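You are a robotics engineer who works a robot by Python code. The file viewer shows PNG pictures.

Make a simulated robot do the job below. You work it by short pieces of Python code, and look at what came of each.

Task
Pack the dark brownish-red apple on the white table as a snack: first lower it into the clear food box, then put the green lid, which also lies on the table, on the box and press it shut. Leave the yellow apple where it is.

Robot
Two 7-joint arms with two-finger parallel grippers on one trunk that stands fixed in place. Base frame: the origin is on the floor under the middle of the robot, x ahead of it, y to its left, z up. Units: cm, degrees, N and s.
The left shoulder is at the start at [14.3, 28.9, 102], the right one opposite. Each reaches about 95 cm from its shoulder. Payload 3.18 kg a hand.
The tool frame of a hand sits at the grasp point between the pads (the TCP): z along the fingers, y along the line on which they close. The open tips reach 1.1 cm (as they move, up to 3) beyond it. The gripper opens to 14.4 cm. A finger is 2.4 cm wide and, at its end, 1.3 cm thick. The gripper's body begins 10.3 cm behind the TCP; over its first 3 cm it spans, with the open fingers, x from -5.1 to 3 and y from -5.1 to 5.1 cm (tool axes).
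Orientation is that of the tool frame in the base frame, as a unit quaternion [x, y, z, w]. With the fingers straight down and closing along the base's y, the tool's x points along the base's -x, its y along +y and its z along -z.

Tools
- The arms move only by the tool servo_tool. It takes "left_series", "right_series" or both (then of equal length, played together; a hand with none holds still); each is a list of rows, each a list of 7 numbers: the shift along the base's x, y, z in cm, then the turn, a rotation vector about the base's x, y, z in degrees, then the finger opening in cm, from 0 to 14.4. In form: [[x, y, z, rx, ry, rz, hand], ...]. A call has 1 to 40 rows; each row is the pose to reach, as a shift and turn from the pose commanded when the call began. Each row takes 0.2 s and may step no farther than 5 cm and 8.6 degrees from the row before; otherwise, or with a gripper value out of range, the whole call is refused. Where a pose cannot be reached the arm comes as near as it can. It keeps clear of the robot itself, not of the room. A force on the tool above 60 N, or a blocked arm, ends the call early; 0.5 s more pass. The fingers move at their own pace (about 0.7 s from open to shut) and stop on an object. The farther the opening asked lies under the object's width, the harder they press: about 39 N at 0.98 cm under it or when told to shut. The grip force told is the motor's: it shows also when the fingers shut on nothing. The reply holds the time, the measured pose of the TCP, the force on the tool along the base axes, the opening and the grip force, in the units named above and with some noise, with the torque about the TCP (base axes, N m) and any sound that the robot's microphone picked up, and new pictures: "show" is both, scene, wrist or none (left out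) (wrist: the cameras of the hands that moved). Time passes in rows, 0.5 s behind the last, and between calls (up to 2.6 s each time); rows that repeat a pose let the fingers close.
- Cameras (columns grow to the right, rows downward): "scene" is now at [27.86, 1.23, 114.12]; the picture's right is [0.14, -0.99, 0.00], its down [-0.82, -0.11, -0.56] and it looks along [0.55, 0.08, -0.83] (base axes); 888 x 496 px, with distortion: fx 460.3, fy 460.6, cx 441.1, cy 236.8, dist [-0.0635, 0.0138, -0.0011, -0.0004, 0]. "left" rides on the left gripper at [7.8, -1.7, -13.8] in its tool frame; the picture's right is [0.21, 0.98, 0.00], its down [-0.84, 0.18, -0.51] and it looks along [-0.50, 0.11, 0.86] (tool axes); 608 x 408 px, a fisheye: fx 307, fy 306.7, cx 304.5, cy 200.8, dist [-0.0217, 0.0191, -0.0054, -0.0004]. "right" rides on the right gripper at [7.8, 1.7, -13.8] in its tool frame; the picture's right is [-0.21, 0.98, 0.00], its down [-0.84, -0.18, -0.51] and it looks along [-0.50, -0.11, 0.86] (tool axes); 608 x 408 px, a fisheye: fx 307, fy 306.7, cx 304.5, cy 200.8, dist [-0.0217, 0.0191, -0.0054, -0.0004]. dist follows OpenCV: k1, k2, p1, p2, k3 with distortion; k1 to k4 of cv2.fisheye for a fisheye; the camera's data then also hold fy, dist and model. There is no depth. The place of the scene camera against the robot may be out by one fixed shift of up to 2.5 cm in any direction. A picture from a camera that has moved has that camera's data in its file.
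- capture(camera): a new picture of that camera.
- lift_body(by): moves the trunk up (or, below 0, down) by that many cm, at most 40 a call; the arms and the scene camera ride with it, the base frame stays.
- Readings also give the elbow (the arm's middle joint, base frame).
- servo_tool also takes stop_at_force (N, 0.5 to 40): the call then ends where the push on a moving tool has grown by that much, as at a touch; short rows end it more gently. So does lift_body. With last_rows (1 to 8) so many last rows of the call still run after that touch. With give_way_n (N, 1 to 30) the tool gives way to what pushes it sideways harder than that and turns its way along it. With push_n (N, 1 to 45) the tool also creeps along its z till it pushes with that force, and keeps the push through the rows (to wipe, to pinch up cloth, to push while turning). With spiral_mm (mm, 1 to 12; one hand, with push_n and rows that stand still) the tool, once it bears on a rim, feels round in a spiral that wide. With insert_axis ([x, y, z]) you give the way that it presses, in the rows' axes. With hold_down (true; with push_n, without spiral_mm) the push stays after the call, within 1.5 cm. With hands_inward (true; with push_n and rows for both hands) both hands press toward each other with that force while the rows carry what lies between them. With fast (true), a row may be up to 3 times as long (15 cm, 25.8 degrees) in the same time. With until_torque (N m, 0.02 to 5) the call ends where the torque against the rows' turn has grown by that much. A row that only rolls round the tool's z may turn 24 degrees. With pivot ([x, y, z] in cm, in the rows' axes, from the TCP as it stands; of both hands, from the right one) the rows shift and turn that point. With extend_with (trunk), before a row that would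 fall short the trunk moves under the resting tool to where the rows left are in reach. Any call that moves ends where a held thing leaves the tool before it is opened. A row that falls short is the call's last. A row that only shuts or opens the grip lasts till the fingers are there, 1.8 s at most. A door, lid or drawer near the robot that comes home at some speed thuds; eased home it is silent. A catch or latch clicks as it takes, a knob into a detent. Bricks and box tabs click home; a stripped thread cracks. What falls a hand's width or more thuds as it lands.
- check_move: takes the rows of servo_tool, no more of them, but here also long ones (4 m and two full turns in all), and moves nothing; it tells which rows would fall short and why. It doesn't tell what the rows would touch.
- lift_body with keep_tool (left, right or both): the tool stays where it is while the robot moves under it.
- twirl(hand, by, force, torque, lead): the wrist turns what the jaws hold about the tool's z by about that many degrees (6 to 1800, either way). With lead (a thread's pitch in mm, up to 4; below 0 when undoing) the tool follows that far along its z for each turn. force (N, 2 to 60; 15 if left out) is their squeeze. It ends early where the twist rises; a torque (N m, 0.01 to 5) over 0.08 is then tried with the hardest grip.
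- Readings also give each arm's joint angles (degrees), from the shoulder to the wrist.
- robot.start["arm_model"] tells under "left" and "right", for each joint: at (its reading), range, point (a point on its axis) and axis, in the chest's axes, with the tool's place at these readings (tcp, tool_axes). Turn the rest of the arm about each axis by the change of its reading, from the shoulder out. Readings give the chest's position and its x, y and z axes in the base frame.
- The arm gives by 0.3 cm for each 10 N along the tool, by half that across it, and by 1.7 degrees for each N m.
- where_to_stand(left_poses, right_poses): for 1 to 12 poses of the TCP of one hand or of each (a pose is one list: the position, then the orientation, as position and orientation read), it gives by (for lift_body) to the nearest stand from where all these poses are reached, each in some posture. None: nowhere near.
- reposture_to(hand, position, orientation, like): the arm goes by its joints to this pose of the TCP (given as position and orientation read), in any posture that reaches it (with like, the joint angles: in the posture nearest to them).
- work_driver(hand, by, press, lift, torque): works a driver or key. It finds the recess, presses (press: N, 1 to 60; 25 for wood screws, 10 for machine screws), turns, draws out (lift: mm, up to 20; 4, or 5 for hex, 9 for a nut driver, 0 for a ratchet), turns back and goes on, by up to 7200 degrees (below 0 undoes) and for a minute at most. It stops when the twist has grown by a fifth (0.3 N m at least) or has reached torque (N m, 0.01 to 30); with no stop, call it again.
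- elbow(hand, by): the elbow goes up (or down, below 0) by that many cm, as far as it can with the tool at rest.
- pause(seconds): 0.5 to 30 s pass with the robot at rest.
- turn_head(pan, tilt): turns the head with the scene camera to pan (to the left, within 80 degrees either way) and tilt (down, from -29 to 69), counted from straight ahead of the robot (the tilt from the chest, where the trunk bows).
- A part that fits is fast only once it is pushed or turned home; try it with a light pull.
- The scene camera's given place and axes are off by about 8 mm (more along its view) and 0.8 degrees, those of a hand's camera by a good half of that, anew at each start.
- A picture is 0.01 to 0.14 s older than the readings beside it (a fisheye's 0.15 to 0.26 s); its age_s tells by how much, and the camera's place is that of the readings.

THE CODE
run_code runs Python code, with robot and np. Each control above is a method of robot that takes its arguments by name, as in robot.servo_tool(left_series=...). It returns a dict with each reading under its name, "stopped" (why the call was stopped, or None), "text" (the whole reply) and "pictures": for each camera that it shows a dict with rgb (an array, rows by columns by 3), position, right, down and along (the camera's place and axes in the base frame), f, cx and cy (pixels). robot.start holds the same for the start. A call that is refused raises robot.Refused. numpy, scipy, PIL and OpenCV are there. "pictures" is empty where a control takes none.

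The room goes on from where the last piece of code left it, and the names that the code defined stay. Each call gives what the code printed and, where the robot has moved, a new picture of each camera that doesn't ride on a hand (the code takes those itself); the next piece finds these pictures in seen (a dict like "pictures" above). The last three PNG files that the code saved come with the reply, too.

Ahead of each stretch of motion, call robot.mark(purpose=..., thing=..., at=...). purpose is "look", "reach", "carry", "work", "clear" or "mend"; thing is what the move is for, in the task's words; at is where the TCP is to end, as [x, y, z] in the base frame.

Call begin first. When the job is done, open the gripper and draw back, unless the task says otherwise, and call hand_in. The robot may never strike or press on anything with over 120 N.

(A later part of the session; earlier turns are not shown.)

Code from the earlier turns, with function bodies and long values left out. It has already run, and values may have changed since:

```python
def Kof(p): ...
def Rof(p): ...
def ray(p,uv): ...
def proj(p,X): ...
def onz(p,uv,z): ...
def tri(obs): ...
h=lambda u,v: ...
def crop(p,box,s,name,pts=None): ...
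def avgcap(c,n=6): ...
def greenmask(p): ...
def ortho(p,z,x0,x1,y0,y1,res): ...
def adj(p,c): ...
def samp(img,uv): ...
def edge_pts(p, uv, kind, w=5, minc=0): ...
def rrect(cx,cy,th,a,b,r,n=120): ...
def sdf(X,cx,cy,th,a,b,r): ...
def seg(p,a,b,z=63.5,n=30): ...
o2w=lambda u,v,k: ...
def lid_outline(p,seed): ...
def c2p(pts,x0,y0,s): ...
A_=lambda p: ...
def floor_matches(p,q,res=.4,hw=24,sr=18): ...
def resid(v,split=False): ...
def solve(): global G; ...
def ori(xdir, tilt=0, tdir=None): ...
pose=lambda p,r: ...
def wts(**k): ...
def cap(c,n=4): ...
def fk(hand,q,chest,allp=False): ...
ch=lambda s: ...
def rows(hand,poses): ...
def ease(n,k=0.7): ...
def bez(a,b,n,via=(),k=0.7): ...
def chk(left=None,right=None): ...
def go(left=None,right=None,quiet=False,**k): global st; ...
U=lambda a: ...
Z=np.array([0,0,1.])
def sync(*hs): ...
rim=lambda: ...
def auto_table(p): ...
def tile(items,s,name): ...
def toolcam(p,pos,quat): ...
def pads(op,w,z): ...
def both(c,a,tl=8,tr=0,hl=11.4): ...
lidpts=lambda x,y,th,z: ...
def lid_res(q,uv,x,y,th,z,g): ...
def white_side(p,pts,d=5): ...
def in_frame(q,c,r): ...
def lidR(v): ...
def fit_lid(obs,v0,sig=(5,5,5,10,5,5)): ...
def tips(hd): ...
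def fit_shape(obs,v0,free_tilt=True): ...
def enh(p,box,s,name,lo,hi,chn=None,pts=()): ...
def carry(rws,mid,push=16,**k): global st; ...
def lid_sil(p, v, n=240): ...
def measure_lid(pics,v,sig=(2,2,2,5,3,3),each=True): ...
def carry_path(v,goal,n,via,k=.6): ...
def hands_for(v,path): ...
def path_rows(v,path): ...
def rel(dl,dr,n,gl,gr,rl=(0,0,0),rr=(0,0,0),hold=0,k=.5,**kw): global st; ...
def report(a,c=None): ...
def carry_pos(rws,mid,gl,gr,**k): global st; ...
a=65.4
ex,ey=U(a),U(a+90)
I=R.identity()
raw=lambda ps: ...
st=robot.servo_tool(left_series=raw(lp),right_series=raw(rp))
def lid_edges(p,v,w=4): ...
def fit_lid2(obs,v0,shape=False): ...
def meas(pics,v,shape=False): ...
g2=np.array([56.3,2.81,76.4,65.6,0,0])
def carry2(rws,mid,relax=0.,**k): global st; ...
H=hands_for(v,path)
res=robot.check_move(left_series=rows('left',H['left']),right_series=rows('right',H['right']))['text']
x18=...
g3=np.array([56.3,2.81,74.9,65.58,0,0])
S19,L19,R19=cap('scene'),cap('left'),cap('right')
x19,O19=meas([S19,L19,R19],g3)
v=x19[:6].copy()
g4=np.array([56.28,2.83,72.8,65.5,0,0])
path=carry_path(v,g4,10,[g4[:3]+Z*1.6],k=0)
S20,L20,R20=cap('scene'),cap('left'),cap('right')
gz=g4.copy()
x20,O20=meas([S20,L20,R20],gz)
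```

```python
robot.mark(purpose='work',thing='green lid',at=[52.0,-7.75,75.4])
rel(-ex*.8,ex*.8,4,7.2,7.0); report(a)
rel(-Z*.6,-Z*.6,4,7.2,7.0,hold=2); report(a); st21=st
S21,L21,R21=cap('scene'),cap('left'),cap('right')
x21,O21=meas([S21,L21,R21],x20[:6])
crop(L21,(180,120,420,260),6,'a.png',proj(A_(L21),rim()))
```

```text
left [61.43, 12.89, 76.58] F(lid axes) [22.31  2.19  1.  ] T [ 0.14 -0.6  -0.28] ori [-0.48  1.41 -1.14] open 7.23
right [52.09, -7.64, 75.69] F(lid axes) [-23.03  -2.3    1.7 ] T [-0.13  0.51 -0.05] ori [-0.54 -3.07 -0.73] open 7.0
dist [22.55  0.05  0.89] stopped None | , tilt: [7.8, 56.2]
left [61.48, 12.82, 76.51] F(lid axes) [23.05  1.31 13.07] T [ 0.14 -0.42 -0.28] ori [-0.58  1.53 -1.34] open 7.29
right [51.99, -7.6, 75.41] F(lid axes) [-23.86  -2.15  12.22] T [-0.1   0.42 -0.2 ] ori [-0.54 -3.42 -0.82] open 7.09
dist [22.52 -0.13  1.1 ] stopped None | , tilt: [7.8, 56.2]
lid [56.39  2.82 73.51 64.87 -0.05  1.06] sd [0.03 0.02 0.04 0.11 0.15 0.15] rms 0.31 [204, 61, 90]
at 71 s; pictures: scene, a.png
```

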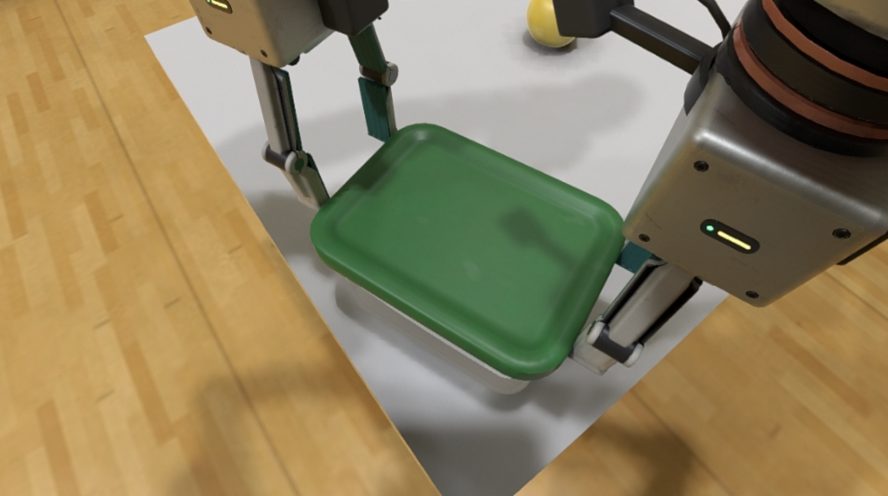

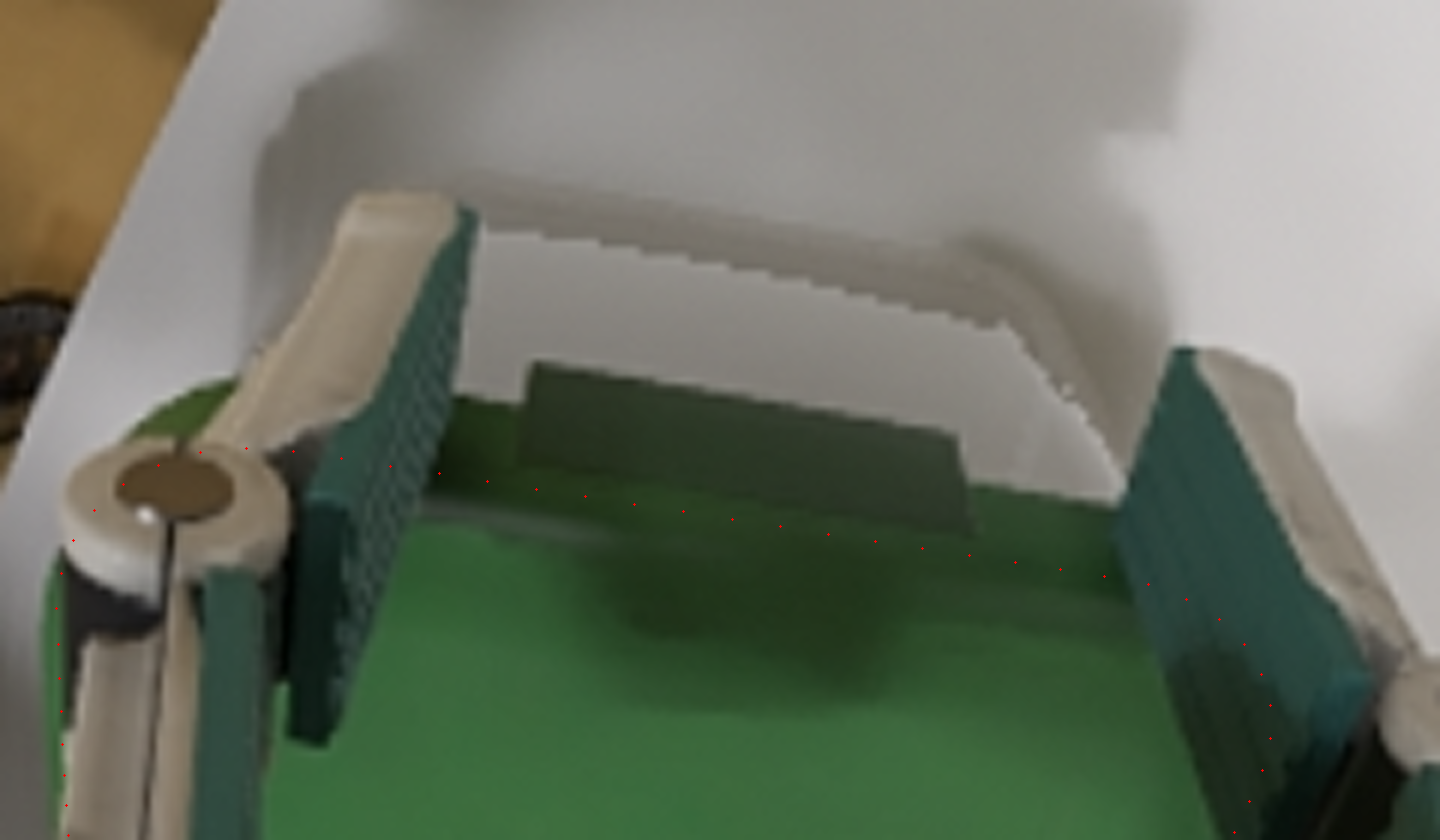

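```python
robot.mark(purpose='work',thing='green lid',at=[52.0,-7.65,76.3])
rel(Z*1.3,Z*1.3,6,7.2,7.0,hold=3); report(a); st22=st
S22,L22,R22=cap('scene'),cap('left'),cap('right')
x22,O22=meas([S22,L22,R22],x20[:6]+[0,0,.6,0,0,0])
tile([(S21,440,330,130,90),(S22,440,330,130,90)],6,'a.png'); tile([(L21,230,130,160,110),(L22,230,130,160,110)],5,'b.png')
```

```text
left [61.72, 12.64, 77.17] F(lid axes) [24.17  1.96 -1.28] T [ 0.03 -0.65 -0.34] ori [-0.58  1.08 -1.49] open 7.23
right [52.07, -7.66, 76.4] F(lid axes) [-24.36  -1.85  -2.76] T [-0.01  0.61 -0.17] ori [-0.8  -2.66 -0.73] open 7.0
dist [22.47 -0.32  0.77] stopped None | , tilt: [7.8, 56.2]
lid [56.44  2.76 74.18 64.76  0.29  1.03] sd [0.03 0.02 0.03 0.1  0.14 0.14] rms 0.26 [204, 57, 97]
at 73 s; pictures: scene, a.png, b.png
```

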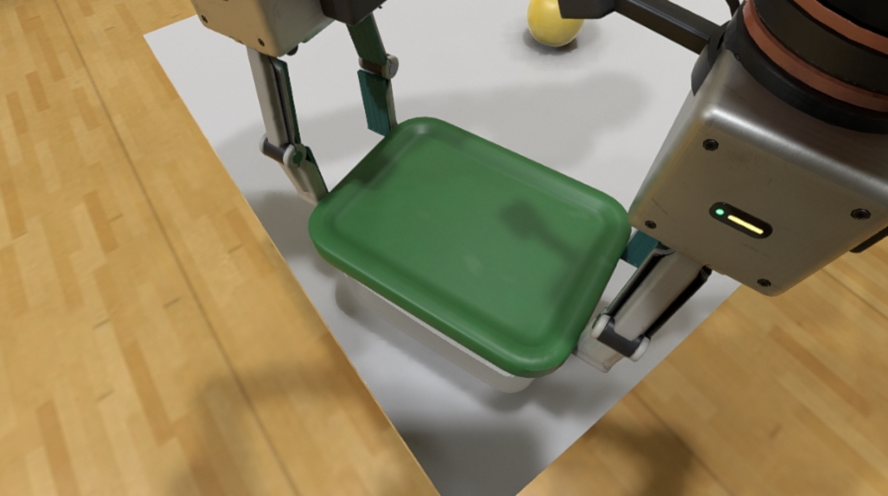

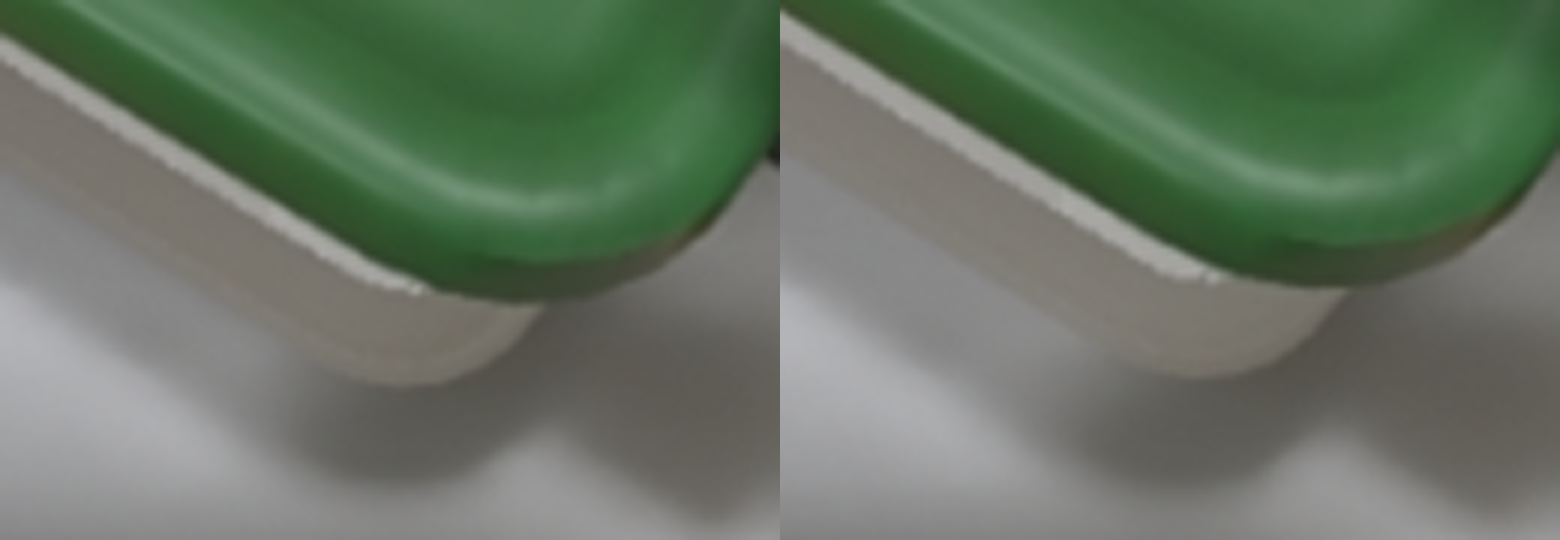

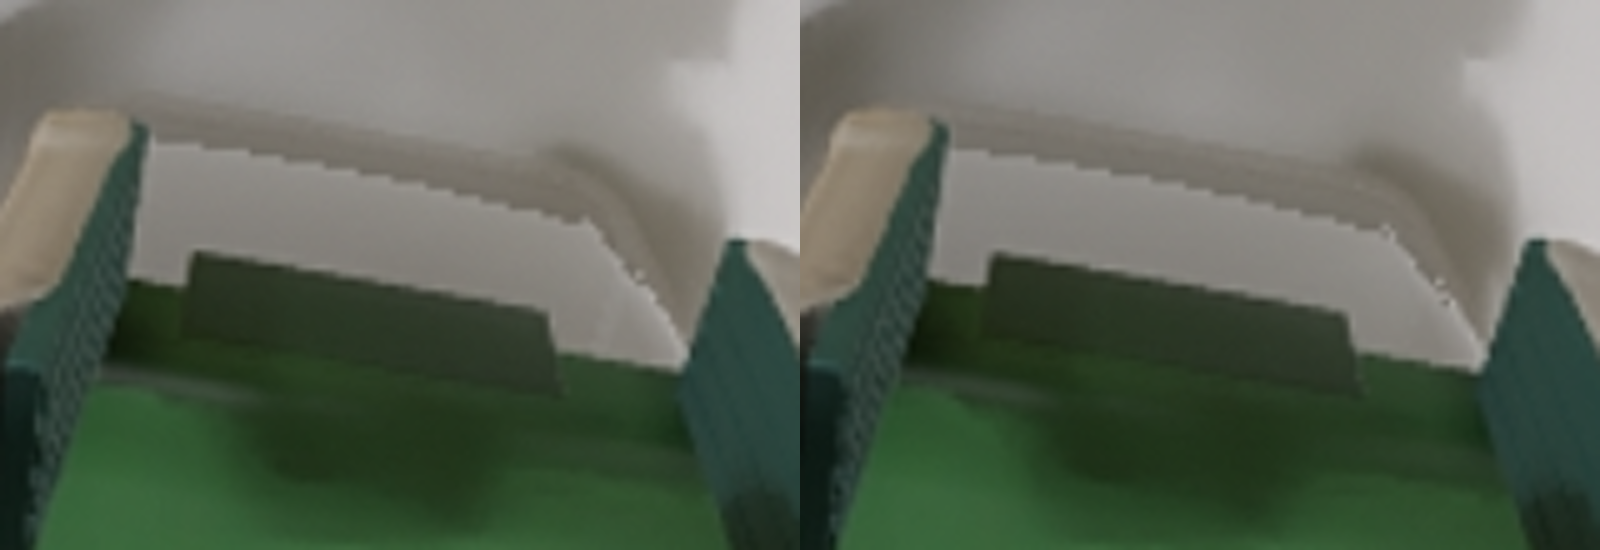

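```python
robot.mark(purpose='carry',thing='clear food box',at=[52.05,-7.65,75.6])
rel(-Z*.9,-Z*.9,4,7.2,7.0); report(a)
lp=bez((np.zeros(3),I,7.2),(ex*11+Z*11,I,7.2),11,via=[ex*7],k=.8)
rp=bez((np.zeros(3),I,7.),(-ex*11-ey*6+Z*11,I,7.),11,via=[-ex*7],k=.8)
res=robot.check_move(left_series=raw(lp),right_series=raw(rp))['text']; print(res)
if 'every row' in res and st['left_wrist_force'][2]+st['right_wrist_force'][2]>-1:
    robot.mark(purpose='clear',thing='green lid',at=[float(x) for x in np.array(st['right_position'])+rp[-1][0]])
    st=robot.servo_tool(left_series=raw(lp),right_series=raw(rp)); report(a)
    S23,L23,R23=cap('scene'),cap('left'),cap('right')
    x23,O23=meas([S23,L23],x20[:6]); fit_lid2(O23[:1],x20[:6]); fit_lid2(O23[1:],x20[:6])
    crop(L23,(0,0,608,408),2,'a.png'); crop(S23,(0,0,888,496),2,'b.png')
```

```text
left [61.42, 12.83, 76.44] F(lid axes) [24.84  2.68  3.9 ] T [ 0.12 -0.6  -0.31] ori [-0.68  1.24 -1.52] open 7.23
right [51.93, -7.63, 75.69] F(lid axes) [-23.97  -3.38   0.9 ] T [-0.02  0.55 -0.14] ori [-0.8  -2.82 -0.69] open 7.0
dist [22.55 -0.11  0.75] stopped None | , tilt: [7.8, 56.2]
every row is in reach
left [65.58, 21.93, 87.22] F(lid axes) [-0.13  0.05 -0.3 ] T [ 0.01 -0.02  0.02] ori [-0.34  2.87 -1.3 ] open 7.23
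right [53.33, -19.52, 86.61] F(lid axes) [ 1.03  0.14 -1.5 ] T [ 0.01 -0.   -0.01] ori [-0.21 -4.5  -0.84] open 7.0
dist [42.79  6.12  0.61] stopped None | , tilt: [7.8, 56.2]
lid [56.4   2.72 73.52 65.25 -0.14  0.98] sd [0.03 0.02 0.03 0.11 0.14 0.14] rms 0.29 [229, 132]
lid [56.39  2.72 73.53 65.27 -0.13  1.14] sd [0.03 0.03 0.03 0.12 0.16 0.15] rms 0.24 [229]
lid [56.56  2.15 73.1  64.88  0.8   0.41] sd [0.19 0.6  0.55 0.5  1.19 0.52] rms 0.17 [132]
at 76 s; pictures: scene, a.png, b.png
```

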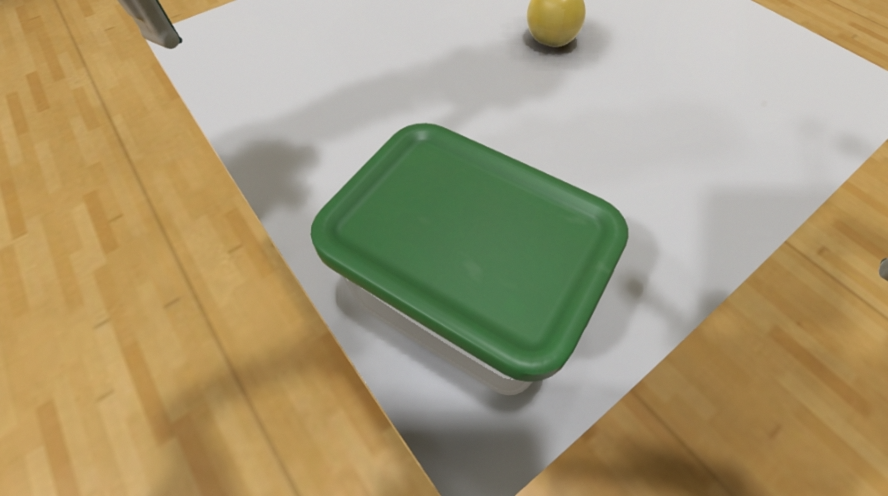

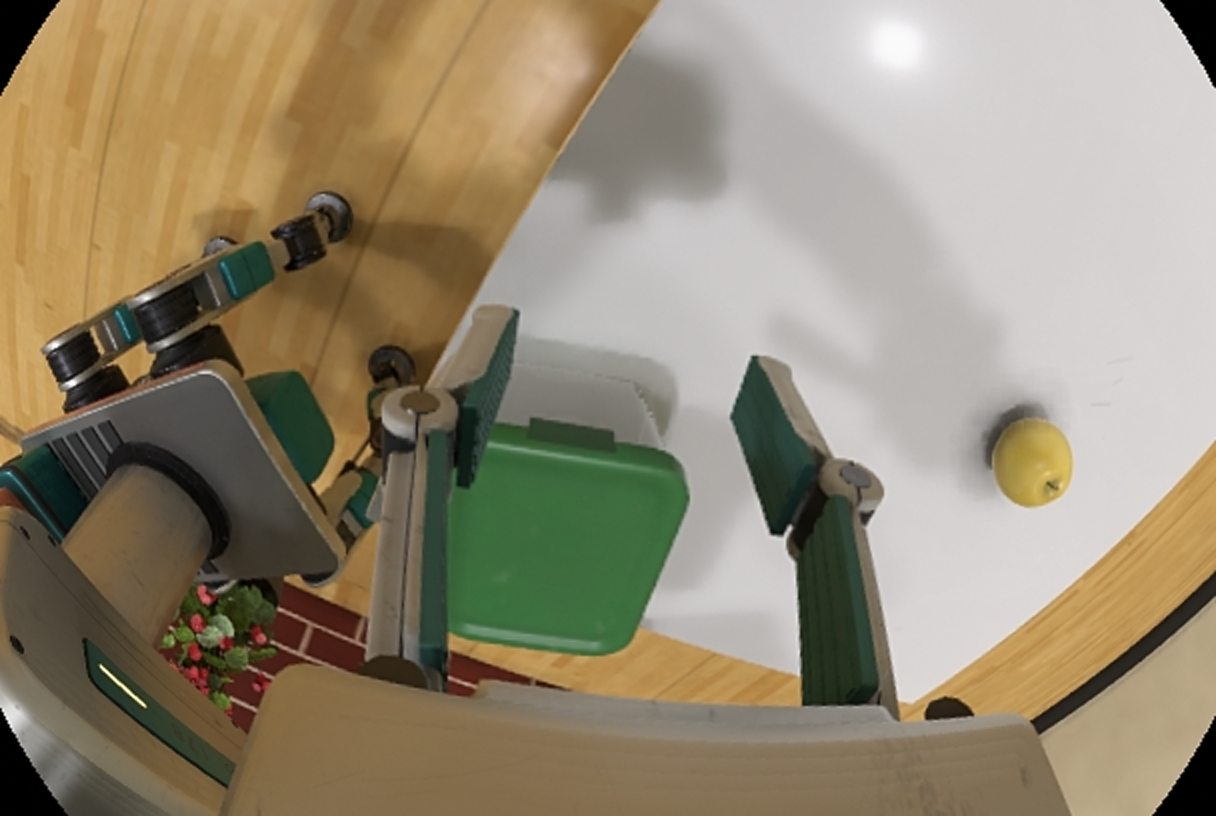

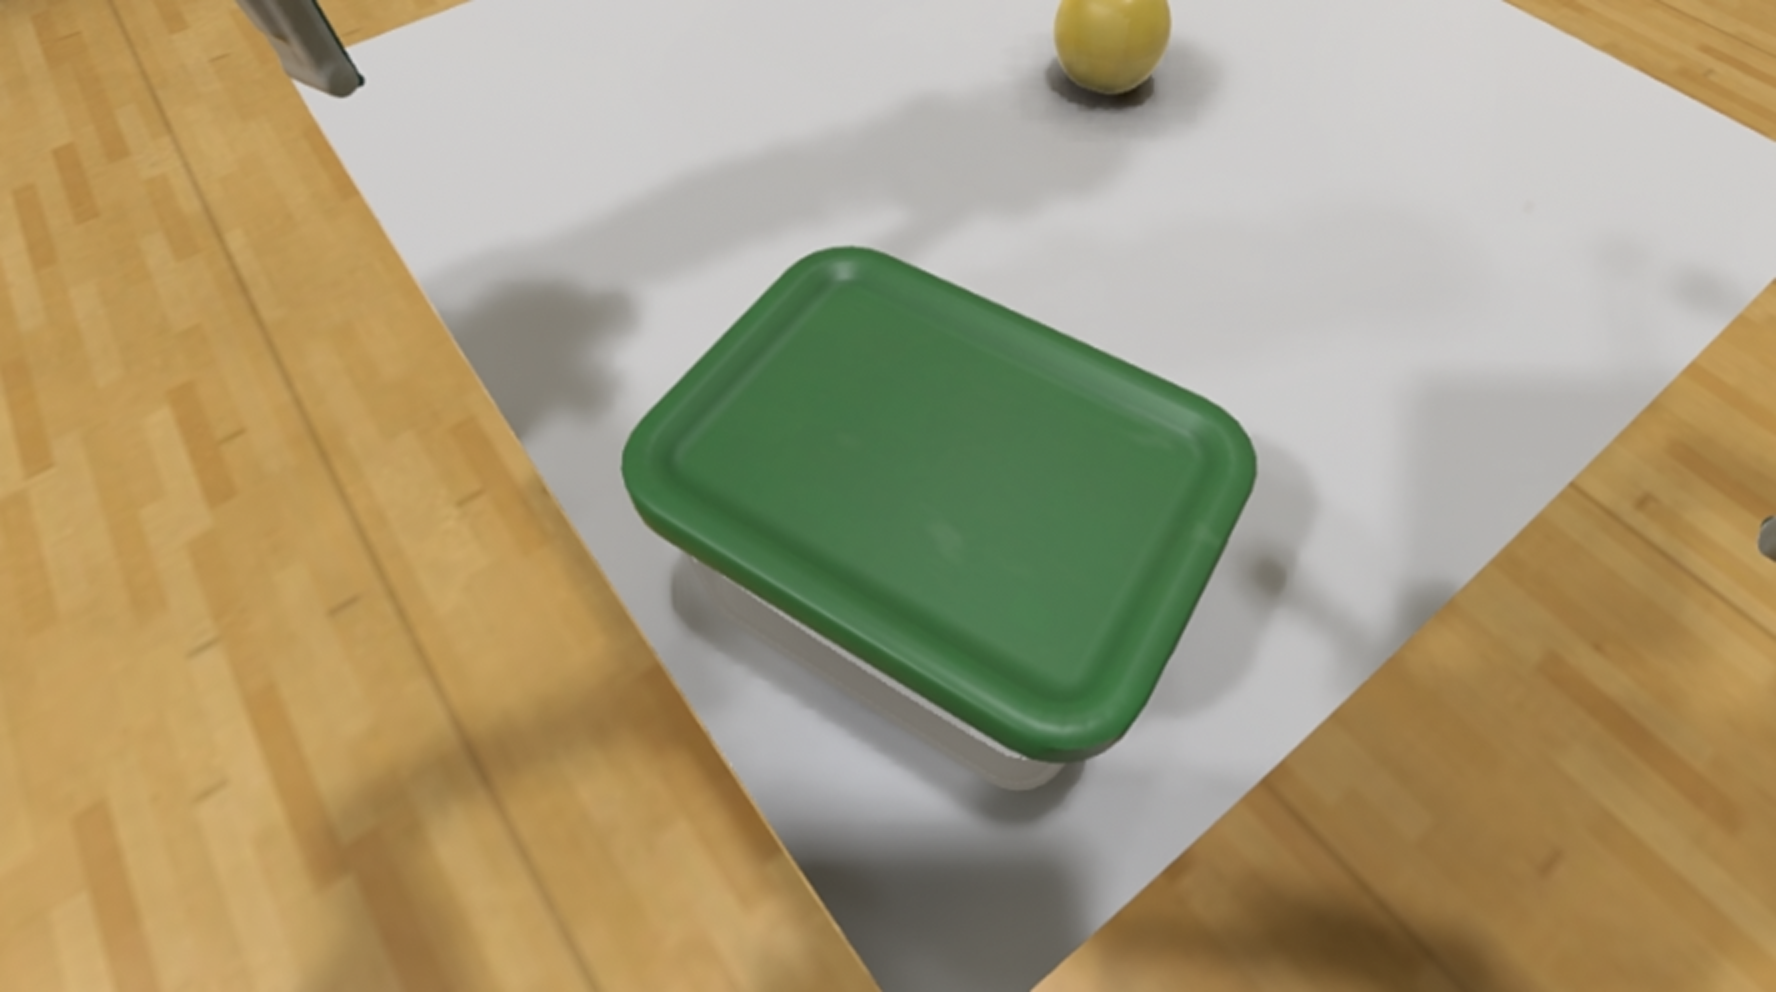

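Request:
hand_in()

```text
Handed in.
```

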